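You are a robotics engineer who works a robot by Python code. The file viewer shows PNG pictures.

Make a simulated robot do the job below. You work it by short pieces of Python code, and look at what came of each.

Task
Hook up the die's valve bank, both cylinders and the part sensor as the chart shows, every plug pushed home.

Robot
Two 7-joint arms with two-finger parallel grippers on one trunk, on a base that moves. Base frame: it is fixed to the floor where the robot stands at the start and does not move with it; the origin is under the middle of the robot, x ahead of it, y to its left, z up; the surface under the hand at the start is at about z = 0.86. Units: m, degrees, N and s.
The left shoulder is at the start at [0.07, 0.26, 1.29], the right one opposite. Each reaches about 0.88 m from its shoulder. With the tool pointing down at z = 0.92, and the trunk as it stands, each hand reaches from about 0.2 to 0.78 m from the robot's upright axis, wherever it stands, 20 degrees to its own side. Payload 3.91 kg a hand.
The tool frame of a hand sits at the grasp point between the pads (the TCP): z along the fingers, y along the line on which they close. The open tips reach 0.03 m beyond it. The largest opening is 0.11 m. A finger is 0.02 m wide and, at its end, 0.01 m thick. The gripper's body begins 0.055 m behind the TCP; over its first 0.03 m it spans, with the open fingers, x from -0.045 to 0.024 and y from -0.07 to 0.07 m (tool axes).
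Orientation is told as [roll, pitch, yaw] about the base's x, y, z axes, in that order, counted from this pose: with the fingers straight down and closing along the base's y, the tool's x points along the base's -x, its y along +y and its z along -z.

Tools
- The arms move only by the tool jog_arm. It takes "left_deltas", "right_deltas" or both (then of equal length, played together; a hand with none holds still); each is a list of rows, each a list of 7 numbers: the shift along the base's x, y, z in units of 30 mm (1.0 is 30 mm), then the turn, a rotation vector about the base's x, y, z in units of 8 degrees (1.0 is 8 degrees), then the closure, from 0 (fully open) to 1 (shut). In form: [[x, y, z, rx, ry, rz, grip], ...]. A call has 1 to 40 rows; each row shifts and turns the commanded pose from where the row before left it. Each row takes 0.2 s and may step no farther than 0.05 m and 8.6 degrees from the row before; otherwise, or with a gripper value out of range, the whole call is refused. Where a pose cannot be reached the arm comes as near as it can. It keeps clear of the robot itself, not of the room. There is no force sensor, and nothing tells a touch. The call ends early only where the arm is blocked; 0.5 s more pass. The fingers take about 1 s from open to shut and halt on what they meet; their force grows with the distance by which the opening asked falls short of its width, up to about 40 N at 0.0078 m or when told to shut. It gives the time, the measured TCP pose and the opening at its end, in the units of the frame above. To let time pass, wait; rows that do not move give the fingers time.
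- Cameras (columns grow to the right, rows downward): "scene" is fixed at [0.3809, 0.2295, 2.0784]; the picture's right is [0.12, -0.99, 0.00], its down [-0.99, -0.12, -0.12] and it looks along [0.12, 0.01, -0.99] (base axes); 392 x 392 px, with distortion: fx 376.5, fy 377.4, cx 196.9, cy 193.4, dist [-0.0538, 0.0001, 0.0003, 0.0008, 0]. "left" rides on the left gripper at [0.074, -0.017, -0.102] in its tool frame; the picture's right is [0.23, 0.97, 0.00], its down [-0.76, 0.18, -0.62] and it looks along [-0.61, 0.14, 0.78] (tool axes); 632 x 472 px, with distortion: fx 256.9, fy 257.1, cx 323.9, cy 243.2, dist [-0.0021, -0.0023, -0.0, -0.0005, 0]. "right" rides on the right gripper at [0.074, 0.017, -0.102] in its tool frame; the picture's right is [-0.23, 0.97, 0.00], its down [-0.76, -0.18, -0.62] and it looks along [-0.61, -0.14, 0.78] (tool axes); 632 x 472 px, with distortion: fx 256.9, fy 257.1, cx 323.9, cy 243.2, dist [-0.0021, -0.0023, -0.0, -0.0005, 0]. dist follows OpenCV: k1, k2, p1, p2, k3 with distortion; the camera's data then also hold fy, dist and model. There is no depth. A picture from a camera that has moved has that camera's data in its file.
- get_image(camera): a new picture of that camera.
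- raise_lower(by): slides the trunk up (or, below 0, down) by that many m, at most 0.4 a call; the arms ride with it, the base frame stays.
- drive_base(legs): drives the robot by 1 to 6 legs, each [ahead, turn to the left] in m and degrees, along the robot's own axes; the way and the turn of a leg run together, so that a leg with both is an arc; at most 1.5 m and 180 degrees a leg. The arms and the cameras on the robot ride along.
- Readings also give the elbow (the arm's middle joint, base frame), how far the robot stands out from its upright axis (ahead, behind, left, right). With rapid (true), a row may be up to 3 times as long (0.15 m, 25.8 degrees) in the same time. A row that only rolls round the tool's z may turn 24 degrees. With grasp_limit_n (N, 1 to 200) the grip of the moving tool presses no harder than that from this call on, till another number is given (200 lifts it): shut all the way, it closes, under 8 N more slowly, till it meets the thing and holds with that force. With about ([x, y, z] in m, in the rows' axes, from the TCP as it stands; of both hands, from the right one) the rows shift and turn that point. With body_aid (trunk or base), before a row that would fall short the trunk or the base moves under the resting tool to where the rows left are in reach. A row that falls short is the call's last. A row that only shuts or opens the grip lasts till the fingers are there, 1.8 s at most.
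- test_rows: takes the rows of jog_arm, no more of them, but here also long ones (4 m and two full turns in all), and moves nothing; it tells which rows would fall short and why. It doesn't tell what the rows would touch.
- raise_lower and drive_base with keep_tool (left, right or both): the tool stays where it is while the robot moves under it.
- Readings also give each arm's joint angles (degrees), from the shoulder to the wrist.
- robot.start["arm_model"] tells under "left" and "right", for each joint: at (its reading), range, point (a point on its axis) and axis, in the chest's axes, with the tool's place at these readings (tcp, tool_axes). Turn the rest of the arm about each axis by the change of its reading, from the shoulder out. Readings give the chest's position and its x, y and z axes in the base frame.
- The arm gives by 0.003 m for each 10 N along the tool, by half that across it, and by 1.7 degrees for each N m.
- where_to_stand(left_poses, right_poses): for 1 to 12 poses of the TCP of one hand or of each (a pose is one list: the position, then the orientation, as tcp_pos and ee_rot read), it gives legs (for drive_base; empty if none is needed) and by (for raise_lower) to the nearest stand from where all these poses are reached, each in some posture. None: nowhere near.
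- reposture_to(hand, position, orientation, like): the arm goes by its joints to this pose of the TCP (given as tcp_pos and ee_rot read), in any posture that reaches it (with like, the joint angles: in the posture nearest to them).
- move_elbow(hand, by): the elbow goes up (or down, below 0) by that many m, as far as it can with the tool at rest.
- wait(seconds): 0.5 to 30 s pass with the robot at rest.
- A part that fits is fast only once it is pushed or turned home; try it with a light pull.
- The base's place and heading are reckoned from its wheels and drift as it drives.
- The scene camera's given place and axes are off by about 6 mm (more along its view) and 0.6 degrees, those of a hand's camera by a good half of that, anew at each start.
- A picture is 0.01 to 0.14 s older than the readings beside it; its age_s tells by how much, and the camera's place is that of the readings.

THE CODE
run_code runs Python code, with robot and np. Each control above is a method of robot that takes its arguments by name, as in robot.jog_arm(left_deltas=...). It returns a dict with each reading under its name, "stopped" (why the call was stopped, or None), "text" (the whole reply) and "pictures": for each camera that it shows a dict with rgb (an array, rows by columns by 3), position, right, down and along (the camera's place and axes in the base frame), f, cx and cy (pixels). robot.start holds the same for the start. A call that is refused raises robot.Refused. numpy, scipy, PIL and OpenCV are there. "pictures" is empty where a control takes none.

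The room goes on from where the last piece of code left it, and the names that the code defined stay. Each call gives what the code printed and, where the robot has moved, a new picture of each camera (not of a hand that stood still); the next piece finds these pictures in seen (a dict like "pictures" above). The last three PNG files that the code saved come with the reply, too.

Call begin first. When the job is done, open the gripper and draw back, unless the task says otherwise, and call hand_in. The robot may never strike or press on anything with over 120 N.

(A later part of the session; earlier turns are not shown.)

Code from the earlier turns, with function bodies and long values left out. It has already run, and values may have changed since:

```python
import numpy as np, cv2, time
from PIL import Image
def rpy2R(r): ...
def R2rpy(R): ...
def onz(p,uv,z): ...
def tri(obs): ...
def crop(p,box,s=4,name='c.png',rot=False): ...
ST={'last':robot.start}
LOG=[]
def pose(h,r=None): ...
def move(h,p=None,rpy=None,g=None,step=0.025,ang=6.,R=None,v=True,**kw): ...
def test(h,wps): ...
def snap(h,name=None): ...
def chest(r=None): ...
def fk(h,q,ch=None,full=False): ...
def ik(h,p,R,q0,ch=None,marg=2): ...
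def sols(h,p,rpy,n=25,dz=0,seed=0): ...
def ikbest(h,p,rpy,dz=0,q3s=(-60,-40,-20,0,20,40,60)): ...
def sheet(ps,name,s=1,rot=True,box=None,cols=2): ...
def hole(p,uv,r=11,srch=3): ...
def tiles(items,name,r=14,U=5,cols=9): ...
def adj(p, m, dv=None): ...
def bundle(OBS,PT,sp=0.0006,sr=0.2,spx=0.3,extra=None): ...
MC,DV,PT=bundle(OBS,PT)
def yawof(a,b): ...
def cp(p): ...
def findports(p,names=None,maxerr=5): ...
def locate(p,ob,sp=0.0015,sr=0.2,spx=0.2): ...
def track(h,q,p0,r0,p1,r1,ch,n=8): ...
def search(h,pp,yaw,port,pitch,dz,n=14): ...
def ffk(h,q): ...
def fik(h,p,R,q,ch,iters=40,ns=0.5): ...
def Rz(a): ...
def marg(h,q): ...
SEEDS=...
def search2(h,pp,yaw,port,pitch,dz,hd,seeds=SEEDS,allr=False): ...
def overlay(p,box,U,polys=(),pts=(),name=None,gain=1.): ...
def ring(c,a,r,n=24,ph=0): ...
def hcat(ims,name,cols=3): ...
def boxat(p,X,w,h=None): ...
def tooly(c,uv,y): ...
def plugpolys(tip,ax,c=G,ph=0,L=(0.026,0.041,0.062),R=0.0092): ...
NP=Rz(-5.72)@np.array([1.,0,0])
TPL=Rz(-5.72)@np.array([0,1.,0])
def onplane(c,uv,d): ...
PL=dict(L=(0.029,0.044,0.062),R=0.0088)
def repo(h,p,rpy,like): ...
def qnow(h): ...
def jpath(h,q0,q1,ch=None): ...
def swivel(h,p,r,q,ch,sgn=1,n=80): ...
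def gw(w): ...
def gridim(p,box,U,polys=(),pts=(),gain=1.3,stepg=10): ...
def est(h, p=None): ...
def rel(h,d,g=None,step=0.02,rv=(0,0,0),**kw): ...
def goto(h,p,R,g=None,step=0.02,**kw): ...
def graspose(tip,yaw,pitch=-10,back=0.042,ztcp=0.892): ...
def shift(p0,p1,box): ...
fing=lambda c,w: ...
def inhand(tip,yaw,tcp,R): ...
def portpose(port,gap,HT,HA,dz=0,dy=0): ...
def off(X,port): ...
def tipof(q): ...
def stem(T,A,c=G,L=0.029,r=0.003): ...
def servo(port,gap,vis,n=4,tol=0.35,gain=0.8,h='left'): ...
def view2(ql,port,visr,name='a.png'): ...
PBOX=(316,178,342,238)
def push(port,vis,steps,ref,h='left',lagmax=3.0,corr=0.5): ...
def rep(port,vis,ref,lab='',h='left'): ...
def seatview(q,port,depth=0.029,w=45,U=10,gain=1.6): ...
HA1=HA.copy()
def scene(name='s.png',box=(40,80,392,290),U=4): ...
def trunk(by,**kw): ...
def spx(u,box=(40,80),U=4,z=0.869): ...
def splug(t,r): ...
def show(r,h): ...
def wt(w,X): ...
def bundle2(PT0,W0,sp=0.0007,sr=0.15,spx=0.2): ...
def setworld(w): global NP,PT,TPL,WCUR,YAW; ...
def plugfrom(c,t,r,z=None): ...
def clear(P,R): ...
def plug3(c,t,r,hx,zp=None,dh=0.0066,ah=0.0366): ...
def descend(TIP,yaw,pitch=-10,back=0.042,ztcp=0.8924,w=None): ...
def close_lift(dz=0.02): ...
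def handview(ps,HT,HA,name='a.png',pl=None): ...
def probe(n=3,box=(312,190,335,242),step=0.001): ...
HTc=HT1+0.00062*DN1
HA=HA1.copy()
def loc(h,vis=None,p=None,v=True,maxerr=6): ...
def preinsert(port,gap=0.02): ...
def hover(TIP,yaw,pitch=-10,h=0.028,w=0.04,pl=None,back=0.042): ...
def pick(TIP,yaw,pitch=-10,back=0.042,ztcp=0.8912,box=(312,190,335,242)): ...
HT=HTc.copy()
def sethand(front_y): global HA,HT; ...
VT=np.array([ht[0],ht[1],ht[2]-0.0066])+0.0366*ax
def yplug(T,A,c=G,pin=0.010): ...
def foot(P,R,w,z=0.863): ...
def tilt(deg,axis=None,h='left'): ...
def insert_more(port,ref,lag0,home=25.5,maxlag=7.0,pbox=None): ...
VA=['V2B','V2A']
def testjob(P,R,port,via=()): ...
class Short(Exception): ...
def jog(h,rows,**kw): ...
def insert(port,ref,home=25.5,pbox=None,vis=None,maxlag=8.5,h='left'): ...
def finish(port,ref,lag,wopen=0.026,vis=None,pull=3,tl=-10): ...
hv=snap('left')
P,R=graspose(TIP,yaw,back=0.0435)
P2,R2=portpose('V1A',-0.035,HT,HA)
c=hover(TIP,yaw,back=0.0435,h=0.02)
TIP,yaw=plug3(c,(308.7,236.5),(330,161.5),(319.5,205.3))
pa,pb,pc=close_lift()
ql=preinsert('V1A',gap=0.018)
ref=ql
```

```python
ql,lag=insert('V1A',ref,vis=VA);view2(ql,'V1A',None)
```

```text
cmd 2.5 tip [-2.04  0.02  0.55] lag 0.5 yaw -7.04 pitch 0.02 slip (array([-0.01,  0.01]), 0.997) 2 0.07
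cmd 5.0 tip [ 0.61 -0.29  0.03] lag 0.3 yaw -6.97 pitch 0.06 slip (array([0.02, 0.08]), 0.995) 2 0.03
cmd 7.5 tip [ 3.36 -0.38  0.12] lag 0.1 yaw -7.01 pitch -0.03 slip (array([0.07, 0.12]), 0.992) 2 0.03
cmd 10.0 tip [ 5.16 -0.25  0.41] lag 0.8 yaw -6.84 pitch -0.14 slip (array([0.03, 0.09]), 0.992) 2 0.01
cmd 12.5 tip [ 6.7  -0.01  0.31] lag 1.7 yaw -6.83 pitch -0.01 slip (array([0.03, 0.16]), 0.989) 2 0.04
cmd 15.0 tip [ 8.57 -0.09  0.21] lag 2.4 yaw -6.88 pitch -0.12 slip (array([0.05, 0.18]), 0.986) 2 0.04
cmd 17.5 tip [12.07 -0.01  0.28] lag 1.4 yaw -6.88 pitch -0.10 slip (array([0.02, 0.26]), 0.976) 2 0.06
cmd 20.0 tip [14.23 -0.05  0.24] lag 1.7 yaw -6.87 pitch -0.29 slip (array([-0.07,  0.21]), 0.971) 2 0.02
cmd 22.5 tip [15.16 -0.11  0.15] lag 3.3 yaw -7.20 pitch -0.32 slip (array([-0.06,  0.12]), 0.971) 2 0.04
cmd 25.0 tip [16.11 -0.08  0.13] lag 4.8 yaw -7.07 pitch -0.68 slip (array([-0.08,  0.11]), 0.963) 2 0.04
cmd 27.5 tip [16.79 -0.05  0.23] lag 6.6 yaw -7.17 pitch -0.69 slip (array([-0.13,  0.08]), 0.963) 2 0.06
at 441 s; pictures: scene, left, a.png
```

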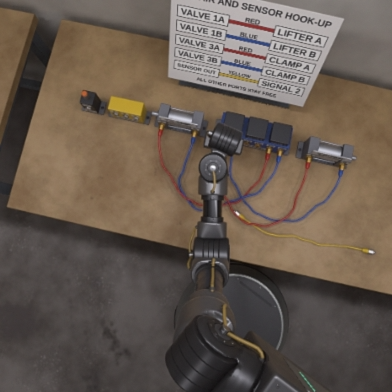

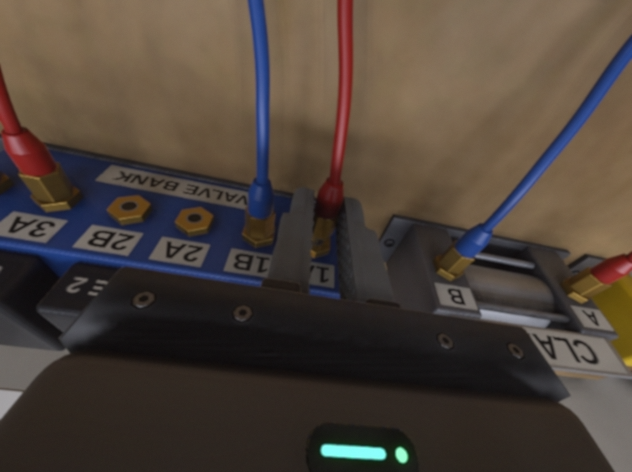

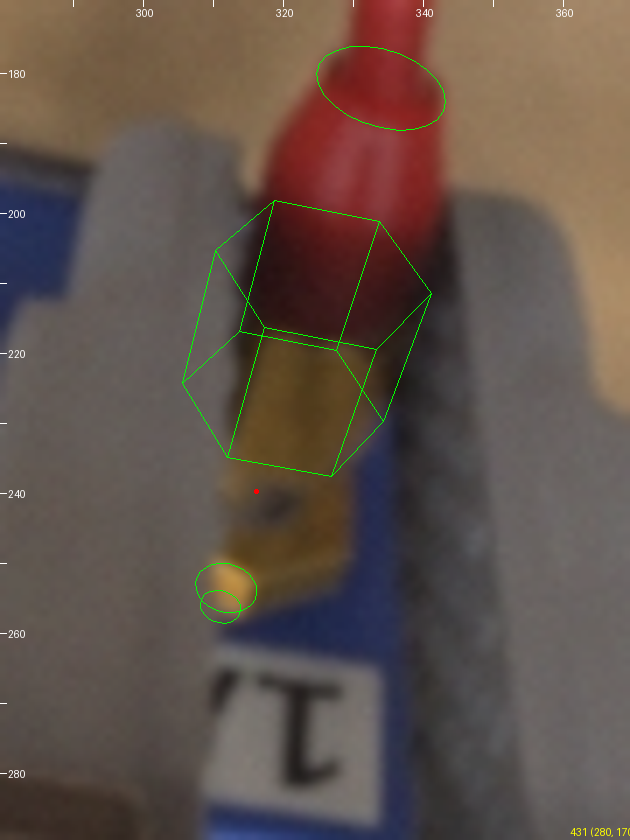

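```python
ql,lag=insert_more('V1A',ref,lag,maxlag=7.9);view2(ql,'V1A',None)
```

```text
cmd 1.5 tip [21.25 -0.13 -0.06] lag 3.7 yaw -7.12 pitch -0.39 slip (array([-0.21,  0.01]), 0.929) 2 
cmd 3.0 tip [22.54 -0.13  0.15] lag 3.9 yaw -7.04 pitch -0.46 slip (array([-0.26, -0.03]), 0.917) 2 
cmd 4.5 tip [22.89 -0.13  0.15] lag 5.1 yaw -7.03 pitch -0.44 slip (array([-0.27, -0.07]), 0.917) 2 
cmd 6.0 tip [25.83 -0.09  0.19] lag 3.6 yaw -7.13 pitch -0.41 slip (array([-0.35, -0.16]), 0.878) 2 
cmd 7.5 tip [26.65 -0.11  0.01] lag 4.3 yaw -7.02 pitch -0.46 slip (array([-0.41, -0.37]), 0.845) 2 
cmd 9.0 tip [26.64 -0.09  0.01] lag 5.8 yaw -7.03 pitch -0.53 slip (array([-0.42, -0.38]), 0.844) 2 
cmd 10.5 tip [26.76 -0.09 -0.07] lag 7.2 yaw -7.15 pitch -0.66 slip (array([-0.41, -0.39]), 0.841) 2 
cmd 12.0 tip [26.8  -0.13 -0.12] lag 8.6 yaw -7.18 pitch -0.77 slip (array([-0.39, -0.36]), 0.845) 2
at 446 s; pictures: scene, left, a.png
```

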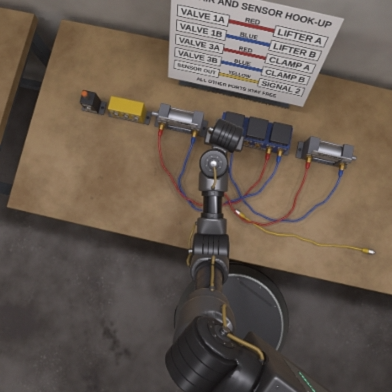

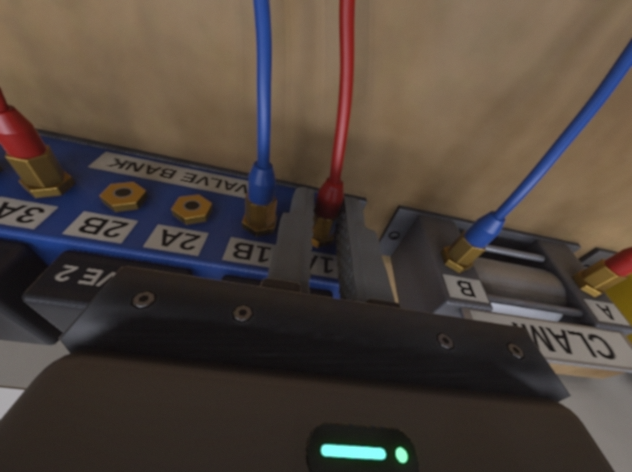

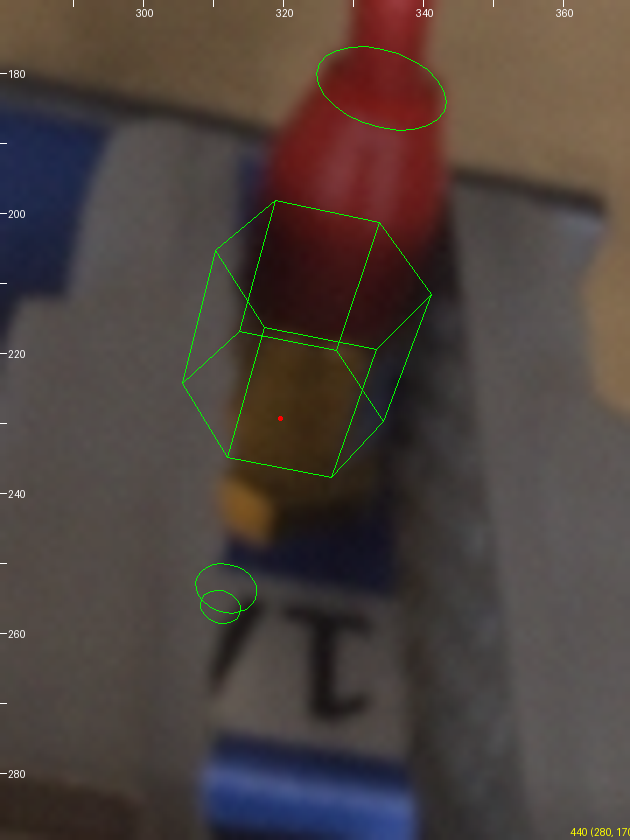

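```python
finish('V1A',ref,lag,wopen=0.023,vis=VA,tl=-14)
q=loc('left',VA);hcat([seatview(q,'V1A',0.028,w=35),seatview(q,'V1B',0.028,w=35)],'b.png')
move('left',(0.66,0.13,1.04),(0,-40,-15),g=gw(0.04))
ch=chest();qt,ok,el=fik('left',np.array((0.66,0.1,1.1)),rpy2R((0,-50,-20)),[5.7,44.7,1.3,121.9,-58.9,-61.5,93.8],ch,ns=0);print(qt.round(),ok,jpath('left',qnow('left'),qt))
```

```text
-8.6 tip [26.53 -0.03  0.22] yaw -7.04 pitch -0.37 slip (array([-0.36, -0.38]), 0.844) 2 0.0153 
-3.0 tip [26.74 -0.13  0.13] yaw -7.10 pitch 0.06 slip (array([-0.35, -0.32]), 0.853) 2 0.0153 
3.0 tip [26.61 -0.01  0.22] yaw -7.00 pitch -0.07 slip (array([-0.33, -0.41]), 0.853) 2 0.0153 
left t=448.5 pos [0.6896 0.1615 0.9351] rot [0.1, -10.1, -7.1] w 0.0235 q [18.3, 8.3, 34.0, 84.6, -21.9, -94.7, 10.9] 
left t=450.8 pos [0.6605 0.1641 0.9856] rot [0.0, -23.9, -7.2] w 0.0235 q [12.4, 0.6, 39.8, 104.9, -23.8, -92.0, 7.1] 
left loc ['V2B', 'V2A'] dv mm [ 0.3 -0.4  0.6] deg [-0.03 -0.01  0.  ] maxres 0.01
left t=452.4 pos [0.6604 0.1316 1.0385] rot [0.2, -40.2, -15.0] w 0.0407 q [18.0, -11.7, 53.9, 115.5, -38.3, -83.8, -2.3] 
[  6.  45.   1. 122. -60. -62.  96.] True {'dev': np.float64(0.098), 'sink': np.float64(0.0), 'lo': array([0.66, 0.09, 1.04]), 'hi': array([0.72, 0.14, 1.15])}
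at 452 s; pictures: scene, right, left, b.png
```

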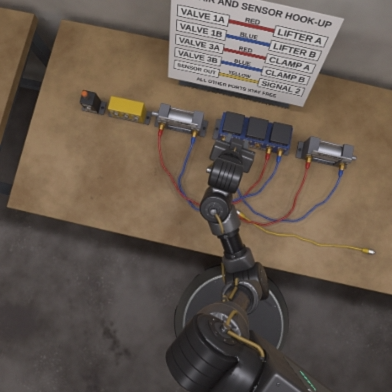

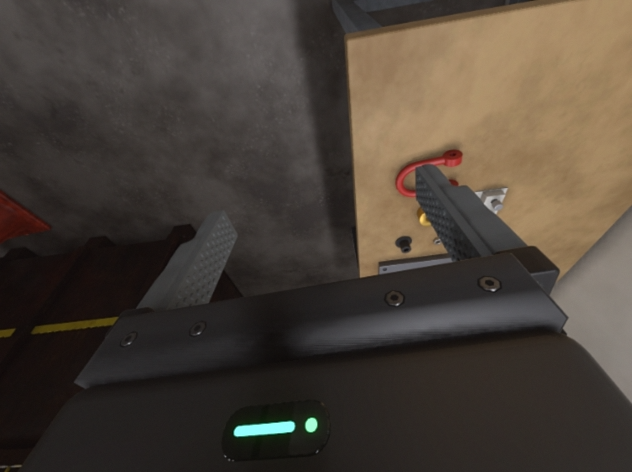

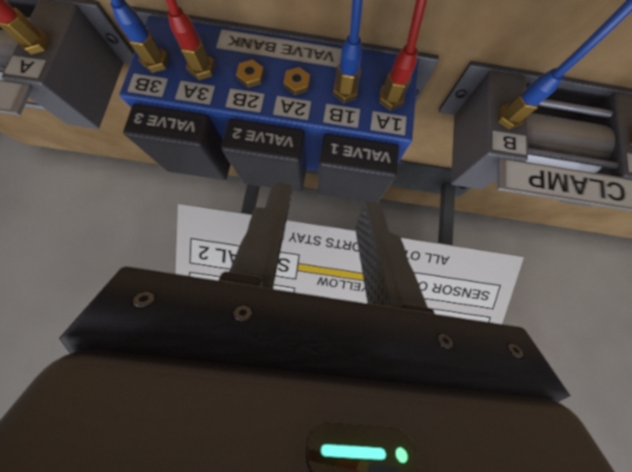

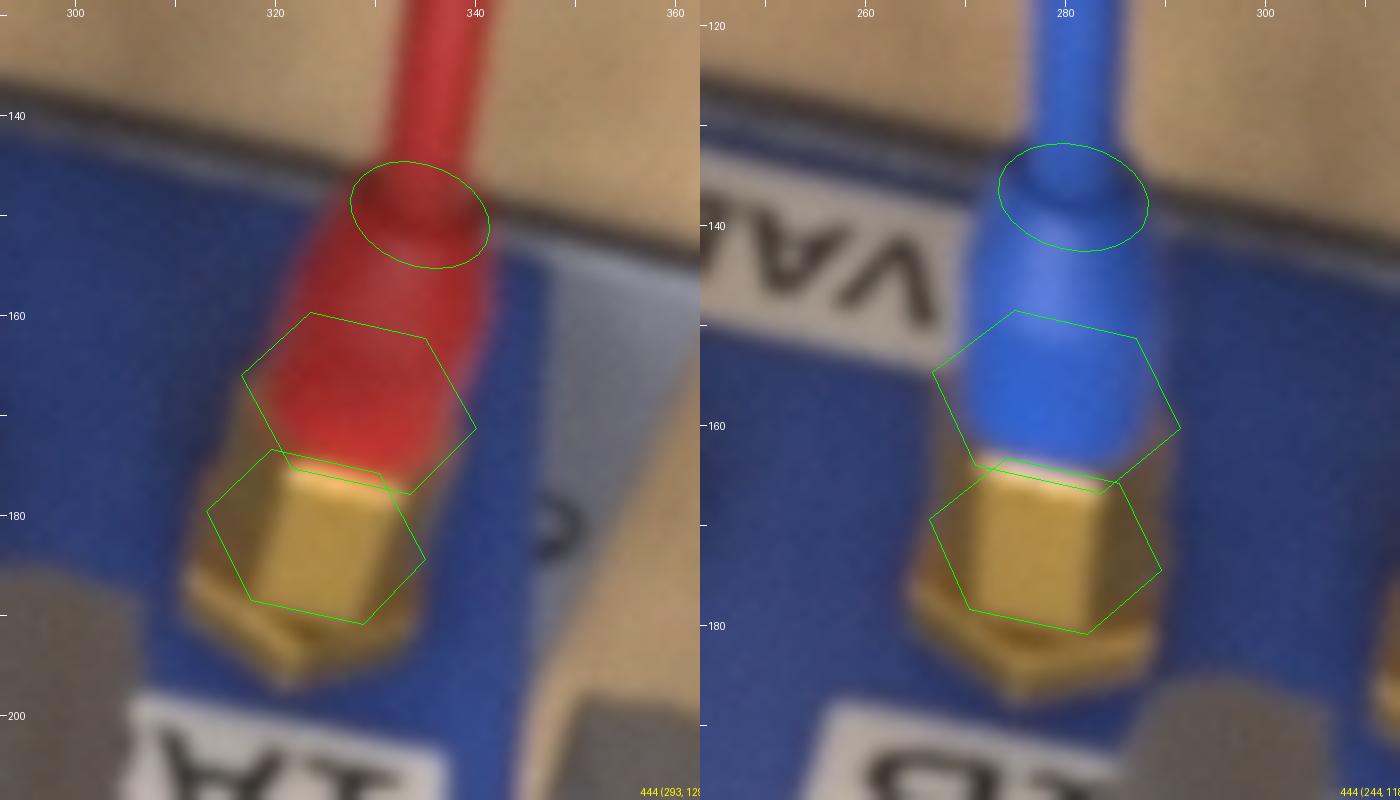

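```python
repo('left',(0.66,0.1,1.1),(0,-50,-20),qt)
r=robot.move_elbow(hand='left',by=0.21);ST['last']=r;show(r,'left');print(r['left_elbow'])
move('left',(0.52,-0.02,1.06),(0,-15,-60))
move('left',(0.46,0.05,0.99),(0,-5,-110));yv=snap('left');Image.fromarray(yv['rgb']).resize((1264,944),Image.BICUBIC).save('b.png')
move('left',(0.42,-0.2,1.0),(0,-10,-95))
VTy=VT.copy();yaw=-99.5
c=hover(VTy,yaw,back=0.0435,pl=PL)
sc=scene()
```

```text
left t=454.9 pos [0.6602 0.1    1.0995] rot [0.3, -50.1, -20.2] w 0.0407 q [5.8, 44.5, 1.4, 122.5, -59.9, -61.8, 94.5] 
[0.3818, 0.3848, 1.1512]
left t=457.4 pos [0.6607 0.0998 1.0994] rot [0.3, -50.1, -20.3] w 0.0407 q [66.0, 72.9, -96.8, 123.2, -19.1, -57.2, 113.9] 
[0.4851, 0.4186, 1.3602]
left t=459.9 pos [ 0.5177 -0.0185  1.0605] rot [-0.3, -14.9, -59.6] w 0.0407 q [80.4, 46.1, -100.2, 122.5, -67.6, -25.3, 133.3] 
left t=462.1 pos [0.4612 0.0494 0.9895] rot [-0.2, -5.0, -110.2] w 0.0407 q [73.8, 48.4, -107.2, 122.7, -64.9, -23.7, 80.4] 
left t=465.0 pos [ 0.4217 -0.1991  1.0003] rot [0.3, -10.0, -95.1] w 0.0407 q [74.5, 13.2, -100.5, 97.7, -68.1, -20.3, 107.1] 
clear (np.float64(0.1715), array([ 0.476, -0.312,  0.972]))
left t=467.4 pos [ 0.3987 -0.3406  0.9195] rot [0.2, -10.2, -99.4] w 0.0407 q [67.8, -12.0, -106.2, 51.2, -57.3, -9.4, 84.5]
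at 467 s; pictures: scene, left, b.png, a.png, s.png
```

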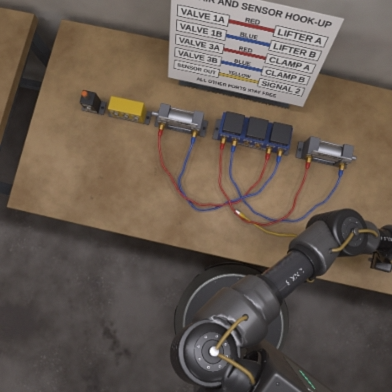

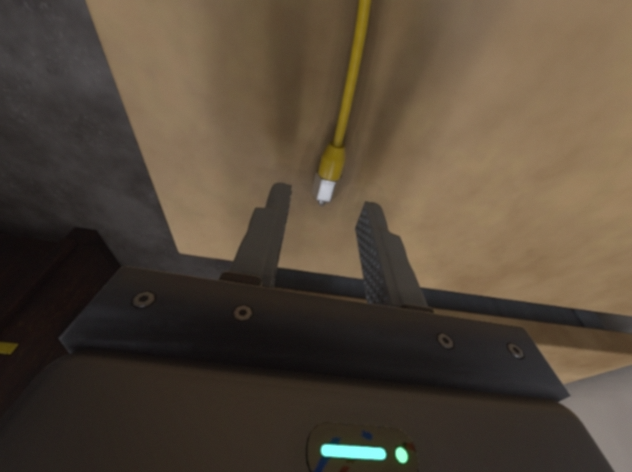

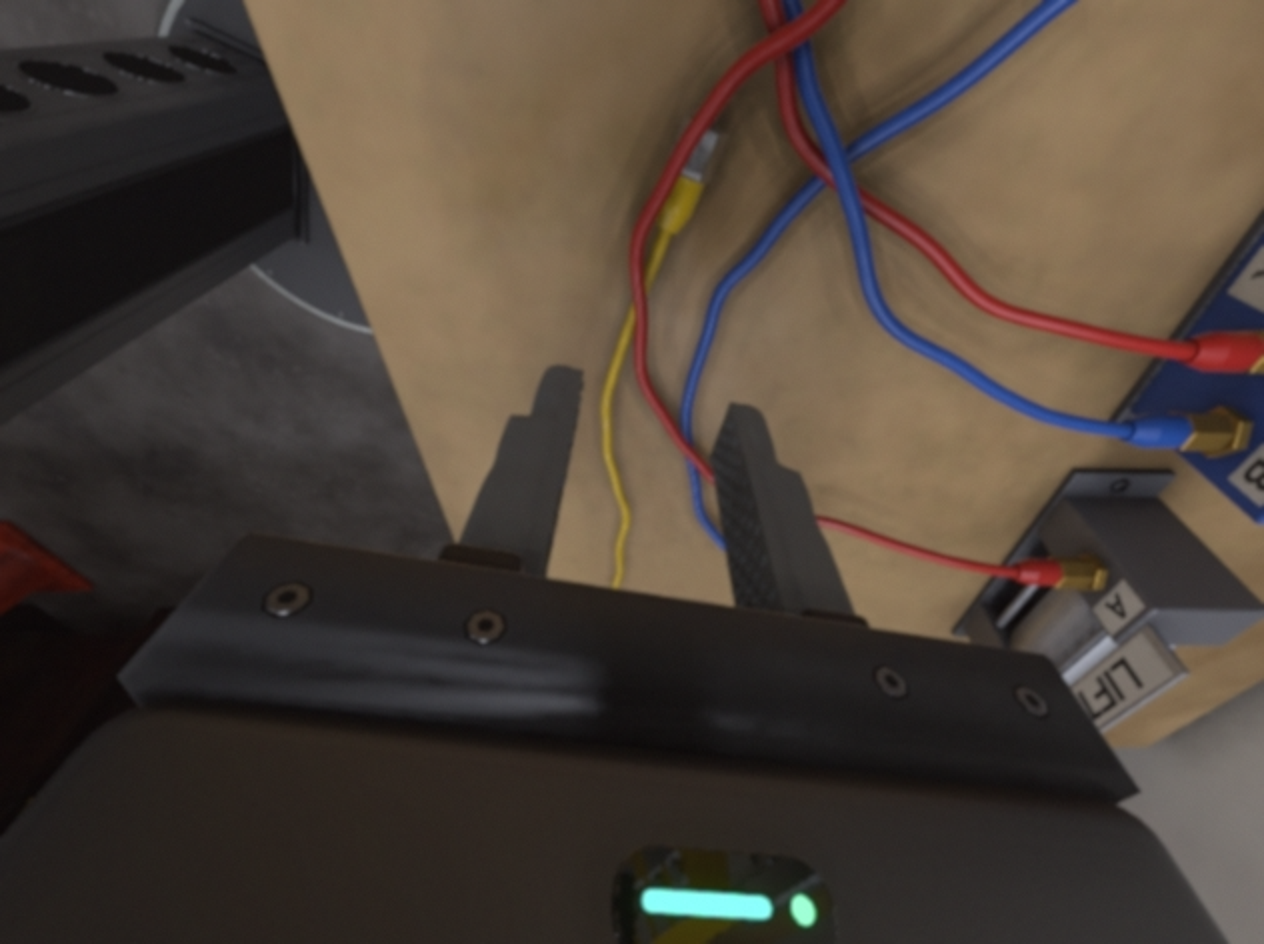

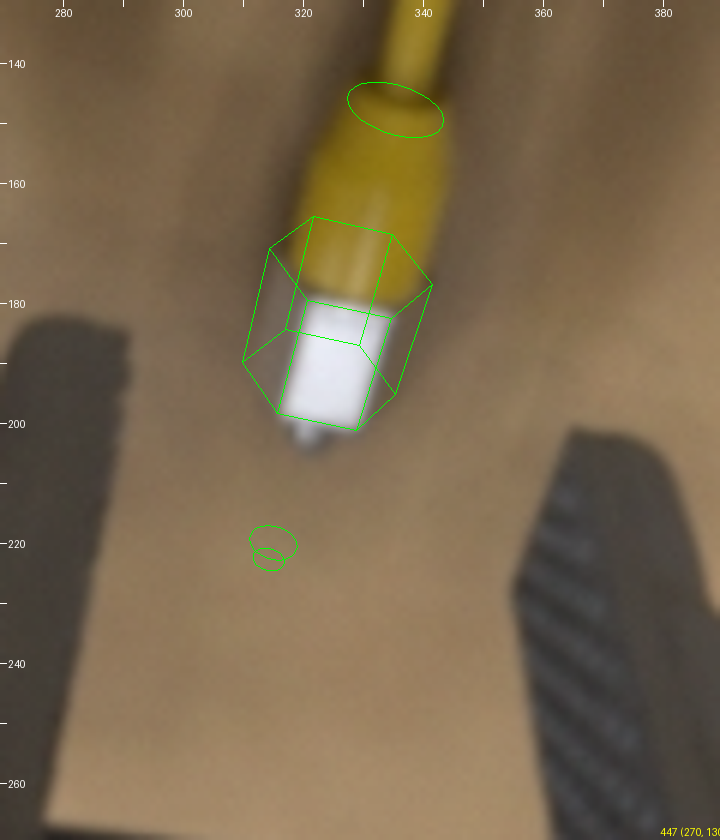

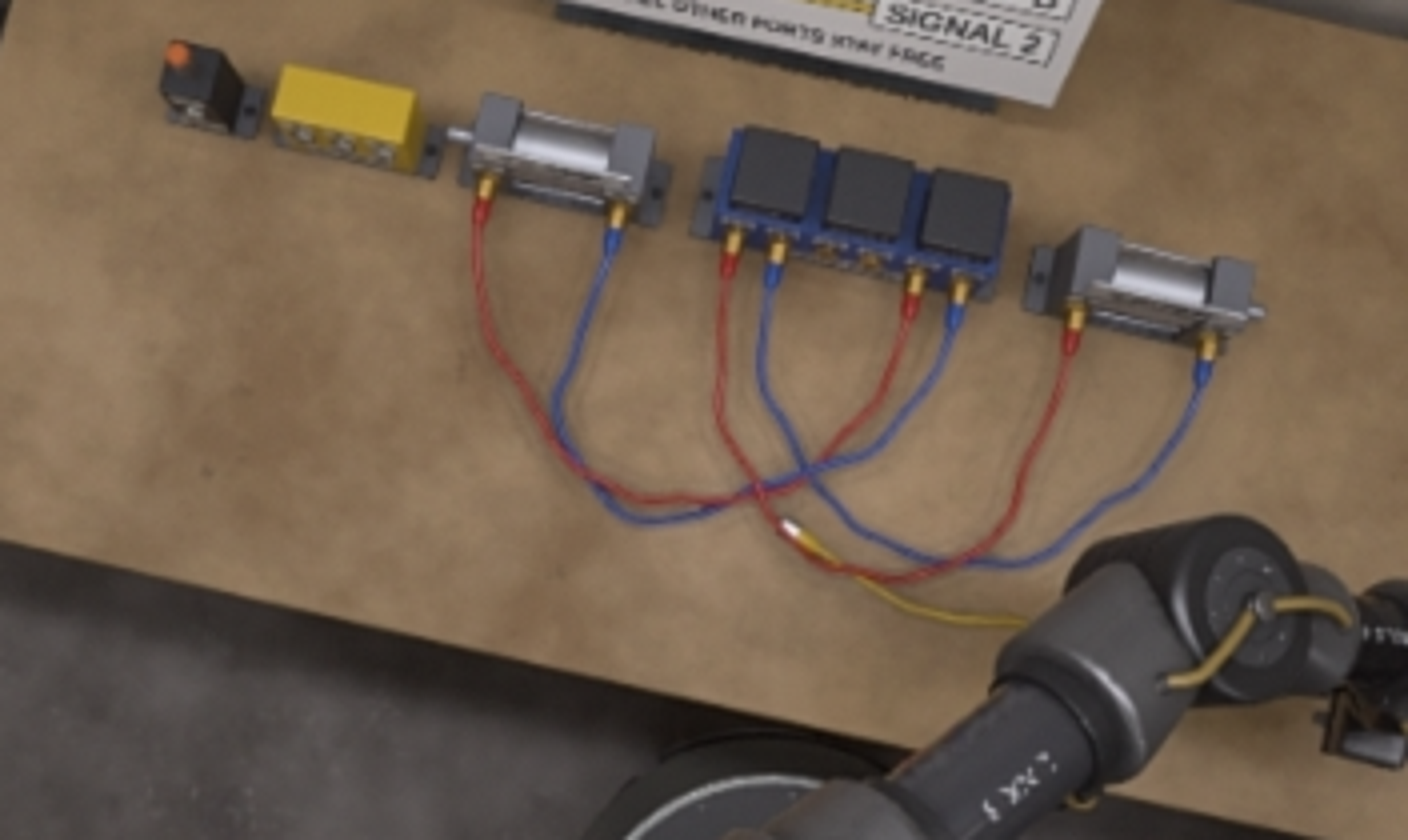

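```python
setworld(WCUR)
def orange(p,guess):
    x,y=guess;pa=p['rgb'][y-18:y+18,max(0,x-22):x+22].astype(int);m=(pa[...,0]>pa[...,1]+45)&(pa[...,0]>pa[...,2]+80)
    ys,xs=np.nonzero(m);return np.array([xs.mean()+max(0,x-22),ys.mean()+y-18]),(xs.max()-xs.min()+1,ys.max()-ys.min()+1)
obs=[]
for i,g in [(403,(577,323)),(380,(618,410)),(315,(8,365))]:
    u,sz=orange(LOG[i],g);print(i,u,sz);obs.append((cp(LOG[i]),u))
X,e=tri(obs);print(X,e,'behind plane',X@NP-PT['OUT']@NP,'lateral',(X-PT['OUT'])@TPL)
for pitch in (-10,-15,-20):
    R=rpy2R((0,pitch,0));s=0.0225/-R[2,2];tcp=np.array([-0.0145,0,0.9108])-s*R[:,2]
    print(pitch,[ (tcp+R@np.array(v))[[0,2]].round(4) for v in [(-0.045,0,-0.055),(-0.045,0,-0.085),(-0.024,0,-0.055)]])
```

```text
403 [578.2547 325.5031] (np.int64(24), np.int64(8))
380 [620.6943 411.285 ] (np.int64(23), np.int64(10))
315 [  5.4386 364.8158] (np.int64(14), np.int64(11))
[0.8027 0.6165 0.9746] [0.0008, 0.0009, 0.001] behind plane 0.03562503415825047 lateral 0.019112076427867216
-10 [array([0.0163, 0.9953]), array([0.0111, 1.0248]), array([-0.0044,  0.9916])]
-15 [array([0.0087, 0.9981]), array([0.0009, 1.0271]), array([-0.0116,  0.9926])]
-20 [array([0.0008, 1.0004]), array([-0.0095,  1.0286]), array([-0.0189,  0.9932])]
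at 467 s; pictures: none, as the robot has not moved
```

```python
for port in ('OUT','S2'):
    P2,R2=portpose(port,-0.035,HT,HA)
    for hd in (-31,-15,0):
        for dz in (0.13,0,-0.1,-0.18):
            ch=(np.array([0,0,1.29+dz]),Rz(hd));o=[]
            for sd in (SEEDS[0],[40,70,-80,50,-40,-30,100],SEEDS[3]):
                q,ok,el=fik('left',P2,R2,sd,ch)
                if ok: o.append((round(marg('left',q)),q.round().astype(int).tolist(),round(float(el[2]),2)))
            print(port,hd,dz,o)
```

```text
OUT -31 0.13 []
OUT -31 0 []
OUT -31 -0.1 [(23, [46, 64, 50, 26, -24, -92, -26], 1.1)]
OUT -31 -0.18 [(1, [88, 74, 6, 3, -37, -84, -13], 1.14), (14, [57, 66, 43, 30, -23, -101, -26], 1.06)]
OUT -15 0.13 []
OUT -15 0 []
OUT -15 -0.1 []
OUT -15 -0.18 []
OUT 0 0.13 []
OUT 0 0 []
OUT 0 -0.1 []
OUT 0 -0.18 []
S2 -31 0.13 [(28, [61, 66, -119, 38, -29, 28, 109], 1.32), (22, [50, 62, -86, 24, -49, 21, 84], 1.29), (34, [23, 43, 53, 36, -34, -73, -6], 1.19)]
S2 -31 0 [(28, [89, 79, -116, 54, -56, 15, 95], 1.27), (16, [59, 78, -71, 48, -68, 4, 84], 1.25), (13, [31, 38, 65, 61, -34, -102, -14], 1.06)]
S2 -31 -0.1 [(7, [108, 81, -113, 54, -77, 6, 87], 1.21), (0, [82, 81, -77, 50, -84, -3, 82], 1.19)]
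S2 -31 -0.18 []
S2 -15 0.13 [(8, [53, 32, 28, 10, 0, -61, -34], 1.26)]
S2 -15 0 [(26, [87, 48, -121, 35, -56, 25, 95], 1.26), (14, [80, 43, -99, 16, -68, 16, 75], 1.23), (24, [48, 32, 35, 44, -42, -91, 3], 1.1)]
S2 -15 -0.1 [(17, [101, 51, -124, 41, -67, 23, 93], 1.22), (1, [89, 47, -82, 19, -83, -4, 69], 1.19), (6, [55, 30, 40, 55, -39, -109, -3], 1.03)]
S2 -15 -0.18 [(9, [111, 47, -131, 37, -75, 29, 89], 1.19), (1, [105, 46, -115, 25, -83, 19, 78], 1.17)]
S2 0 0.13 []
S2 0 0 []
S2 0 -0.1 [(21, [73, 21, 10, 23, -31, -87, 0], 1.12)]
S2 0 -0.18 [(18, [79, 21, 13, 25, -34, -97, 2], 1.07)]
at 467 s; pictures: none, as the robot has not moved
```

```python
def handfor(pitch):
    # in-hand model for a plug picked at table height with this pitch (virtual 62 mm tip, as for the air plugs)
    R=rpy2R((0,pitch,0));R1=rpy2R((0,-10.2,0));w=R1@HT   # world offset at pitch -10.2
    zc=lambda p:0.03*np.cos(np.radians(p))+0.01*abs(np.sin(np.radians(p)))
    down=-w[2]+zc(pitch)-zc(10.2);fw=w[0]+down*np.tan(np.radians(-pitch))-(-w[2])*np.tan(np.radians(10.2))
    return R.T@np.array([fw,w[1],-down]),R.T@np.array([1.,0,0])
sethand(238.0)
for pitch in (-10,-15,-20):
    ht,ha=handfor(pitch);P2,R2=portpose('OUT',-0.033,ht,ha);print(pitch,ht,ha,P2)
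    for dz in (0.05,0,-0.05,-0.1):
        ch=(np.array([0,0,1.29+dz]),Rz(-31.2));o=[]
        for sd in (SEEDS[0],[85,80,-116,40,-56,25,90],SEEDS[3]):
            q,ok,el=fik('left',P2,R2,sd,ch)
            if ok: o.append((round(marg('left',q)),q.round().astype(int).tolist(),round(float(el[2]),2)))
        print('  ',dz,o)
```

```text
-10 [-0.0415 -0.0014  0.0308] [-0.9848  0.      0.1736] [0.7519 0.605  0.9347]
   0.05 []
   0 []
   -0.05 [(17, [43, 64, 50, 19, -21, -84, -29], 1.15)]
   -0.1 [(22, [45, 64, 51, 27, -25, -93, -26], 1.1)]
-15 [-0.0407 -0.0014  0.0352] [-0.9659  0.      0.2588] [0.7498 0.6053 0.9349]
   0.05 []
   0 [(12, [67, 70, -131, 14, -27, 55, 103], 1.21), (14, [69, 71, -133, 16, -26, 54, 104], 1.22), (17, [34, 61, 59, 19, -23, -75, -29], 1.17)]
   -0.05 [(9, [83, 72, -138, 16, -42, 53, 90], 1.2), (10, [82, 71, -137, 15, -42, 53, 90], 1.2), (29, [35, 60, 62, 31, -28, -86, -25], 1.11)]
   -0.1 [(0, [93, 70, -146, 12, -51, 57, 83], 1.17), (1, [92, 70, -146, 11, -51, 58, 83], 1.17), (20, [39, 60, 62, 37, -27, -95, -26], 1.07)]
-20 [-0.0396 -0.0014  0.0394] [-0.9397  0.      0.342 ] [0.7475 0.6056 0.935 ]
   0.05 [(18, [54, 72, -121, 20, -10, 47, 114], 1.24), (16, [52, 71, -118, 18, -13, 48, 110], 1.24), (10, [31, 60, 65, 12, -17, -64, -38], 1.21)]
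   0 [(24, [73, 78, -123, 28, -31, 41, 95], 1.24), (24, [70, 77, -117, 26, -35, 41, 91], 1.24), (27, [28, 57, 69, 29, -30, -77, -26], 1.14)]
   -0.05 [(22, [85, 78, -120, 24, -50, 37, 78], 1.22), (22, [86, 78, -121, 24, -50, 37, 78], 1.22), (27, [32, 56, 71, 39, -30, -88, -26], 1.09)]
   -0.1 [(13, [96, 75, -127, 15, -61, 39, 68], 1.19), (17, [100, 76, -130, 19, -60, 38, 70], 1.19), (19, [37, 57, 69, 44, -28, -96, -28], 1.05)]
at 467 s; pictures: none, as the robot has not moved
```

```python
ZP=0.8675
T_,yaw=plug3(c,(321,203),(336.5,144.5),(325.2,190))
yaw=-99.0;VTy=onz(c,(325.2,190),ZP+0.0066)+0.0366*Rz(yaw)[:,0];print(VTy)
HTy,HAy=handfor(-17)
pd=pick(VTy,yaw,pitch=-17,back=0.0435,ztcp=0.8915,box=(312,180,338,235))
pa,pb,pc=close_lift()
def yview(ps,HT,HA,name='a.png'):
    hcat([gridim(cp(v),(275,150,375,270),6,yplug(cp(v)['tcp']+cp(v)['R']@HT,cp(v)['R']@HA,pin=0.009),gain=1.2) for v in ps],name)
yview([pa,pb,pc],HTy,HAy)
```

```text
tip [ 0.3958 -0.3652  0.8675] yaw -98.6 len 0.0439
tip via hex [ 0.3924 -0.3851  0.8675]
[ 0.3922 -0.3851  0.8741]
left t=468.5 pos [ 0.4015 -0.3355  0.8995] rot [-0.2, -16.5, -98.8] w 0.0407 q [64.7, -6.6, -105.7, 56.5, -48.8, -12.2, 82.1] 
left t=469.9 pos [ 0.4015 -0.3335  0.8915] rot [-0.1, -16.5, -98.8] w 0.0407 q [64.7, -7.0, -107.7, 55.7, -47.2, -11.1, 82.5] 
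at [ 0.4029 -0.3344  0.892 ] target [ 0.4014 -0.3355  0.8915]
down [ 0.4029 -0.3344  0.892 ] (array([0.05, 0.  ]), 0.998)
down [ 0.4023 -0.334   0.8918] (array([0.04, 0.02]), 0.998)
left t=473.0 pos [ 0.4001 -0.3333  0.8921] rot [0.2, -17.0, -99.0] w 0.0153 q [64.6, -6.5, -107.6, 56.7, -46.9, -11.8, 82.7] 
left t=474.0 pos [ 0.4004 -0.3322  0.9112] rot [0.0, -16.9, -99.0] w 0.0153 q [66.3, -5.4, -106.0, 60.4, -49.3, -13.0, 84.6] 
vs first grasp (array([-0.92, -0.04]), 0.946) lift slip (array([ 0.09, -0.  ]), 0.938)
at 474 s; pictures: scene, left, a.png
```

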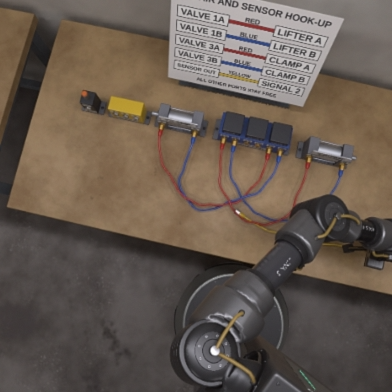

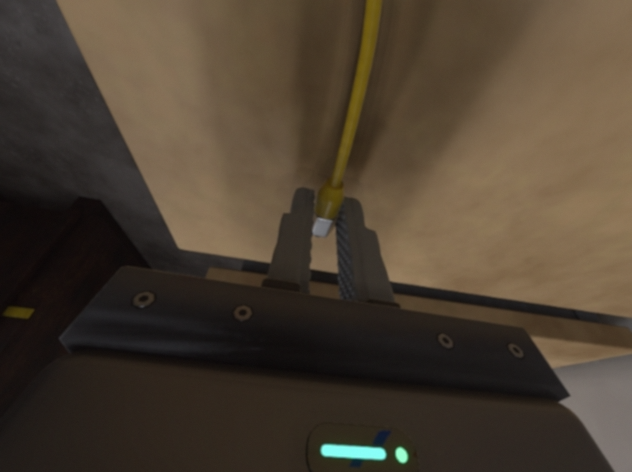

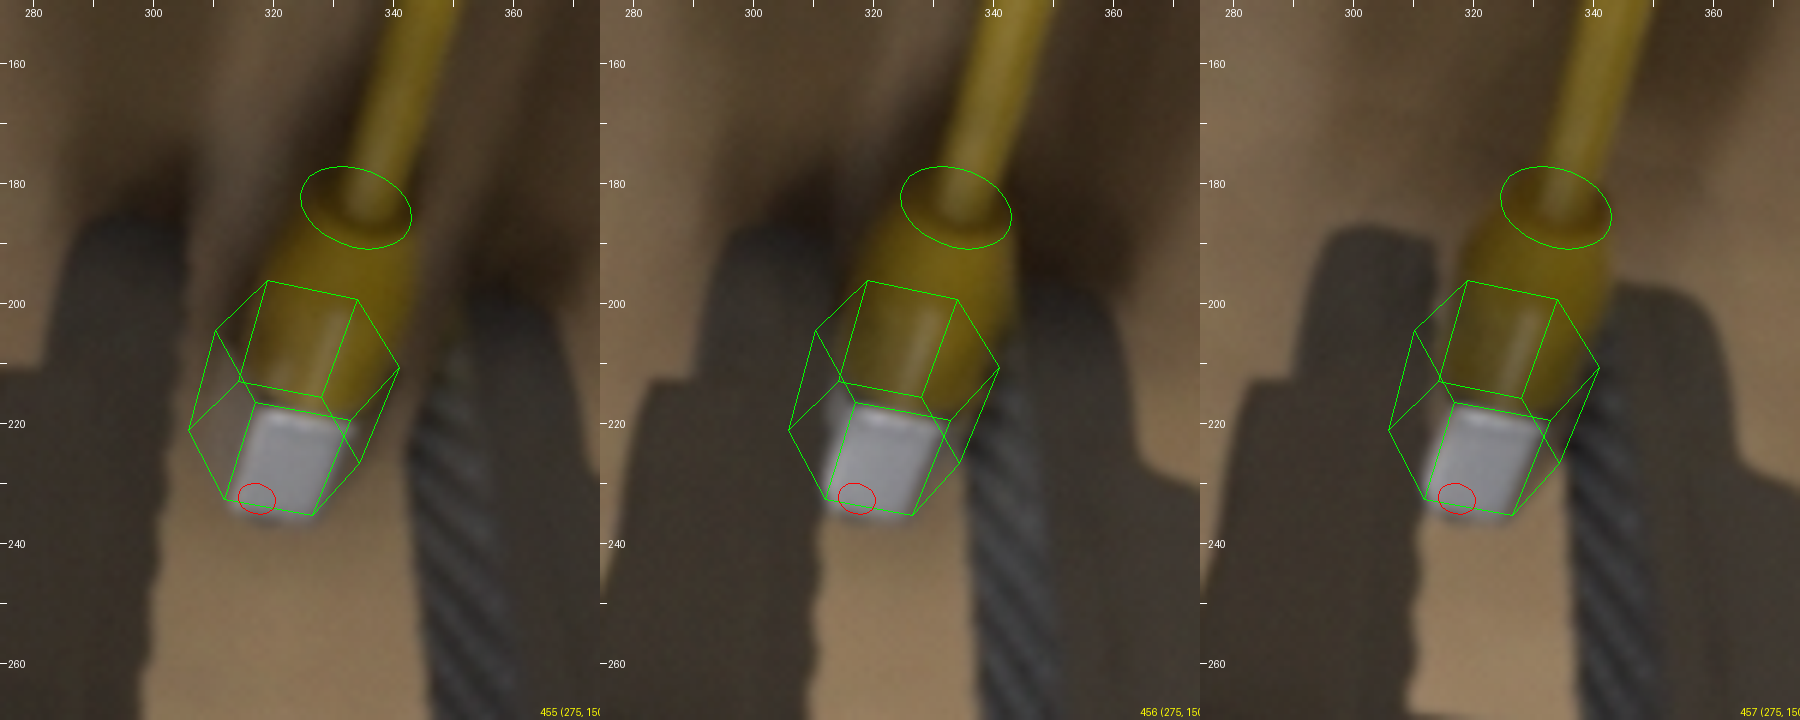

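```python
HT,HA=HTy.copy(),HAy.copy();YREF=pc
test('left',[((0.42,-0.33,1.05),(0,-17,-95)),((0.45,-0.29,1.2),(0,-17,-85)),((0.48,-0.22,1.33),(0,-17,-75)),((0.56,0.0,1.33),(0,-17,-50)),((0.60,0.25,1.33),(0,-17,-20)),((0.56,0.45,1.33),(0,-17,10))])
move('left',(0.42,-0.33,1.05),(0,-17,-95),step=0.015)
move('left',(0.45,-0.29,1.2),(0,-17,-85),step=0.015)
sc=scene()
```

```text
left hand would fall short: row 12, 13, 14, 15 (row 12: joint 1, 3, 5 at its end (1 is at the shoulder); short by 0.034 m and 4.0 degrees; another posture of the arm reaches the last pose; with body_aid the robot looks for a place from which the rows are in reach)
left t=476.4 pos [ 0.422  -0.3336  1.047 ] rot [0.1, -17.0, -95.1] w 0.0153 q [78.6, -0.4, -96.1, 76.9, -64.6, -13.1, 99.9] 
left t=479.1 pos [ 0.4492 -0.2888  1.2017] rot [-0.1, -17.0, -84.6] w 0.0153 q [99.8, 7.5, -96.8, 95.3, -69.6, -0.5, 125.5]
at 479 s; pictures: scene, left, s.png
```

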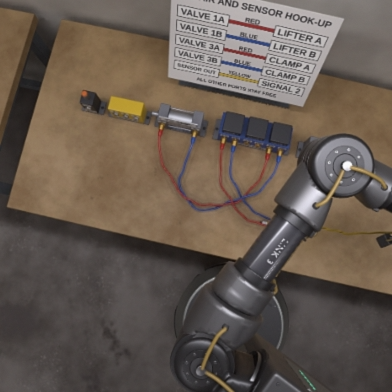

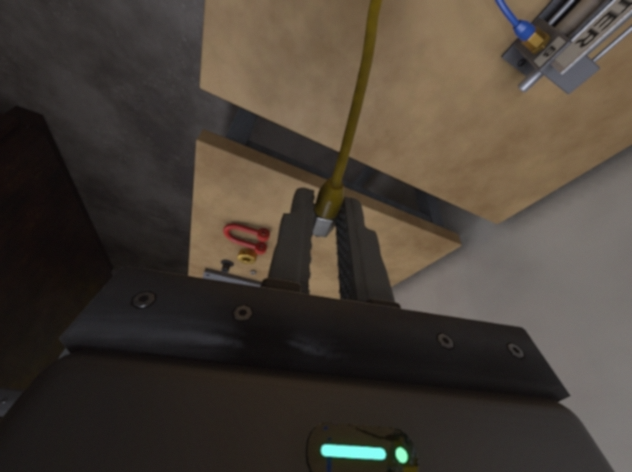

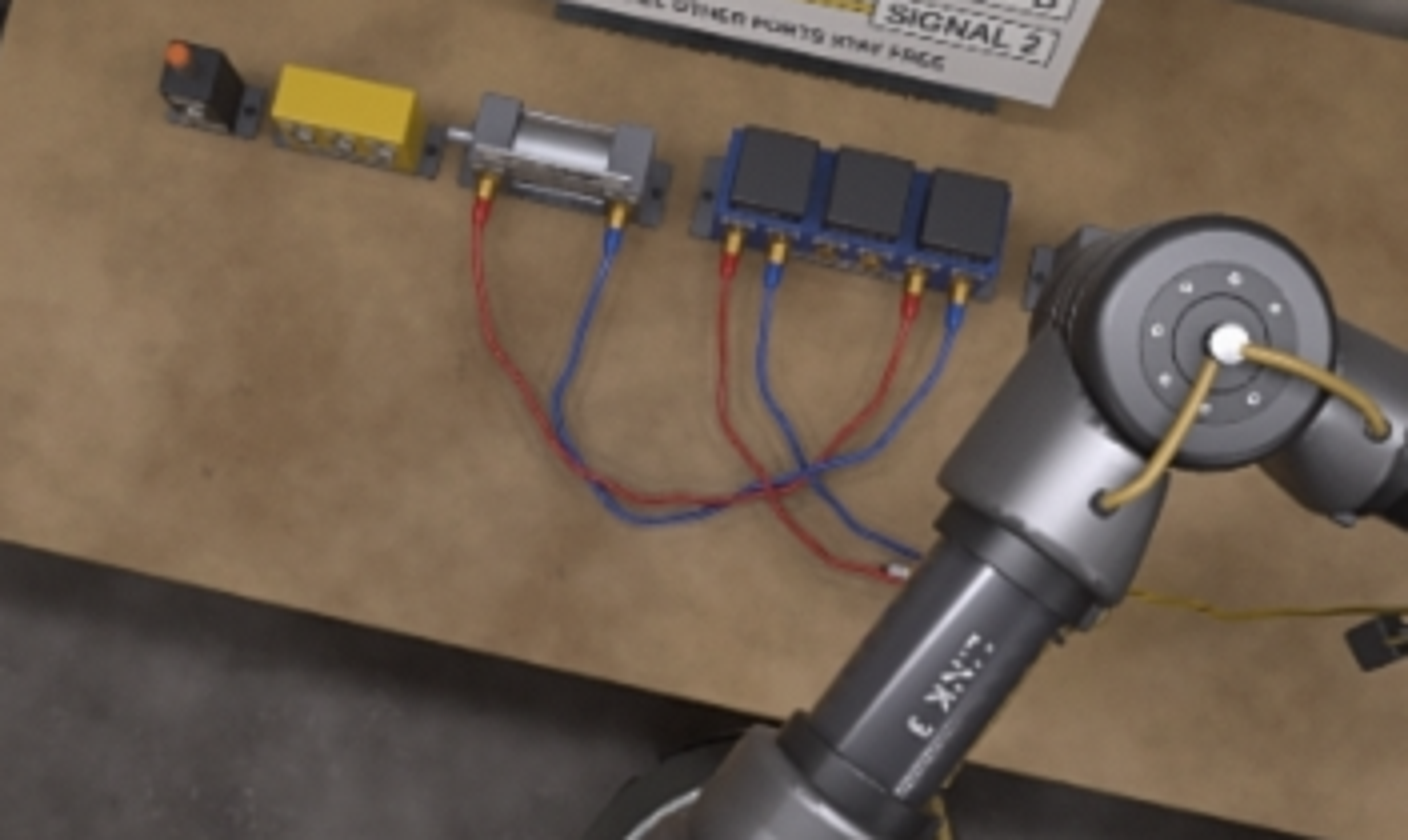

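```python
move('right',(0.2,-0.54,1.22),(0,0,-91))
rows=[[0,0,0,0,0,-205/8/18,0]]*18
print(robot.test_rows(right_deltas=rows)['text']);r=jog('right',rows);show(r,'right')
test('right',[((0.25,-0.50,1.15),(0,-30,75))])
move('right',(0.25,-0.50,1.15),(0,-30,75))
r0=snap('right');Image.fromarray(r0['rgb']).rotate(180).resize((1264,944),Image.BICUBIC).save('a.png')
```

```text
right t=480.7 pos [ 0.1996 -0.5422  1.2217] rot [0.1, 0.1, -91.1] w 0.11 q [125.3, 48.8, -129.3, 119.8, -69.1, 14.1, -144.5] 
every row is in reach
right t=484.7 pos [ 0.2004 -0.5411  1.2206] rot [-0.1, 0.0, 63.5] w 0.11 q [120.4, 50.7, -120.9, 119.2, -75.1, 13.1, 60.2] 
every row is in reach
right t=486.4 pos [ 0.2498 -0.499   1.1507] rot [-0.2, -29.9, 75.4] w 0.11 q [102.4, 54.0, -116.9, 105.0, -54.1, 27.3, 37.8]
at 486 s; pictures: scene, right, a.png
```

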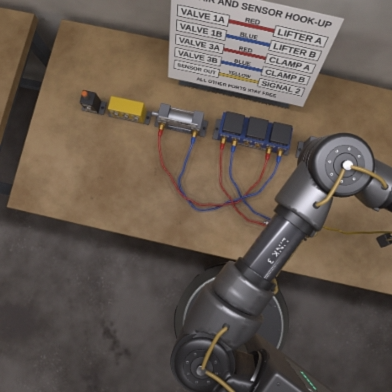

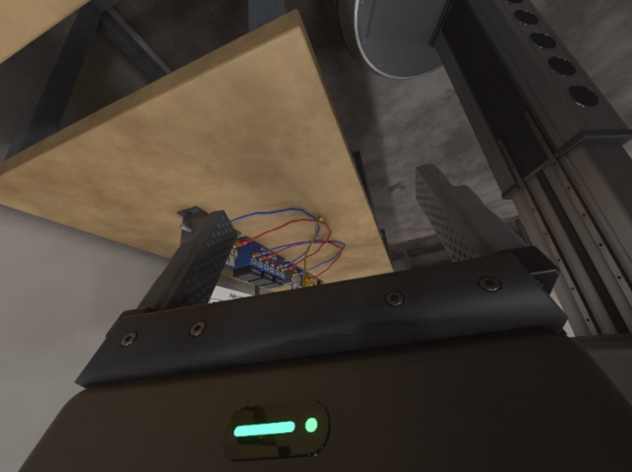

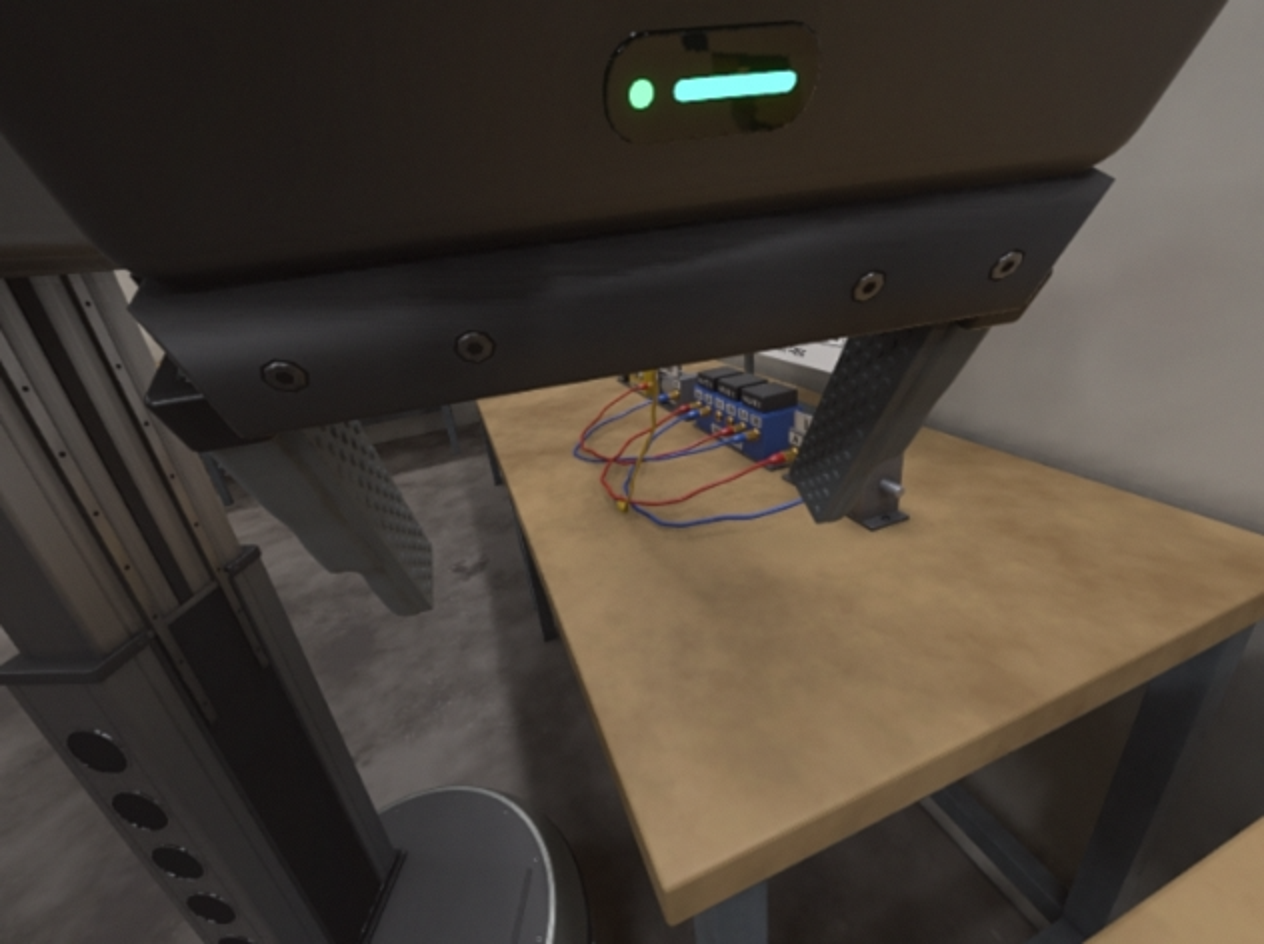

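```python
move('right',(0.15,-0.53,1.10),(0,-40,68))
move('left',(0.41,-0.37,1.2),(0,-17,-88),step=0.01)
r0=snap('right');crop(r0,(220,150,420,300),6,'a.png',True);print(shift(YREF,snap('left'),PBOX))
```

```text
right t=488.1 pos [ 0.148  -0.531   1.0987] rot [-0.2, -39.8, 68.1] w 0.11 q [96.9, 71.7, -121.5, 106.4, -47.6, 31.3, 28.1] 
left t=490.8 pos [ 0.4087 -0.3693  1.1996] rot [-0.4, -17.0, -88.1] w 0.0153 q [99.6, -6.0, -98.1, 78.8, -67.8, 3.1, 119.9] 
(array([0.49, 0.67]), 0.761)
at 491 s; pictures: scene, right, left, a.png
```

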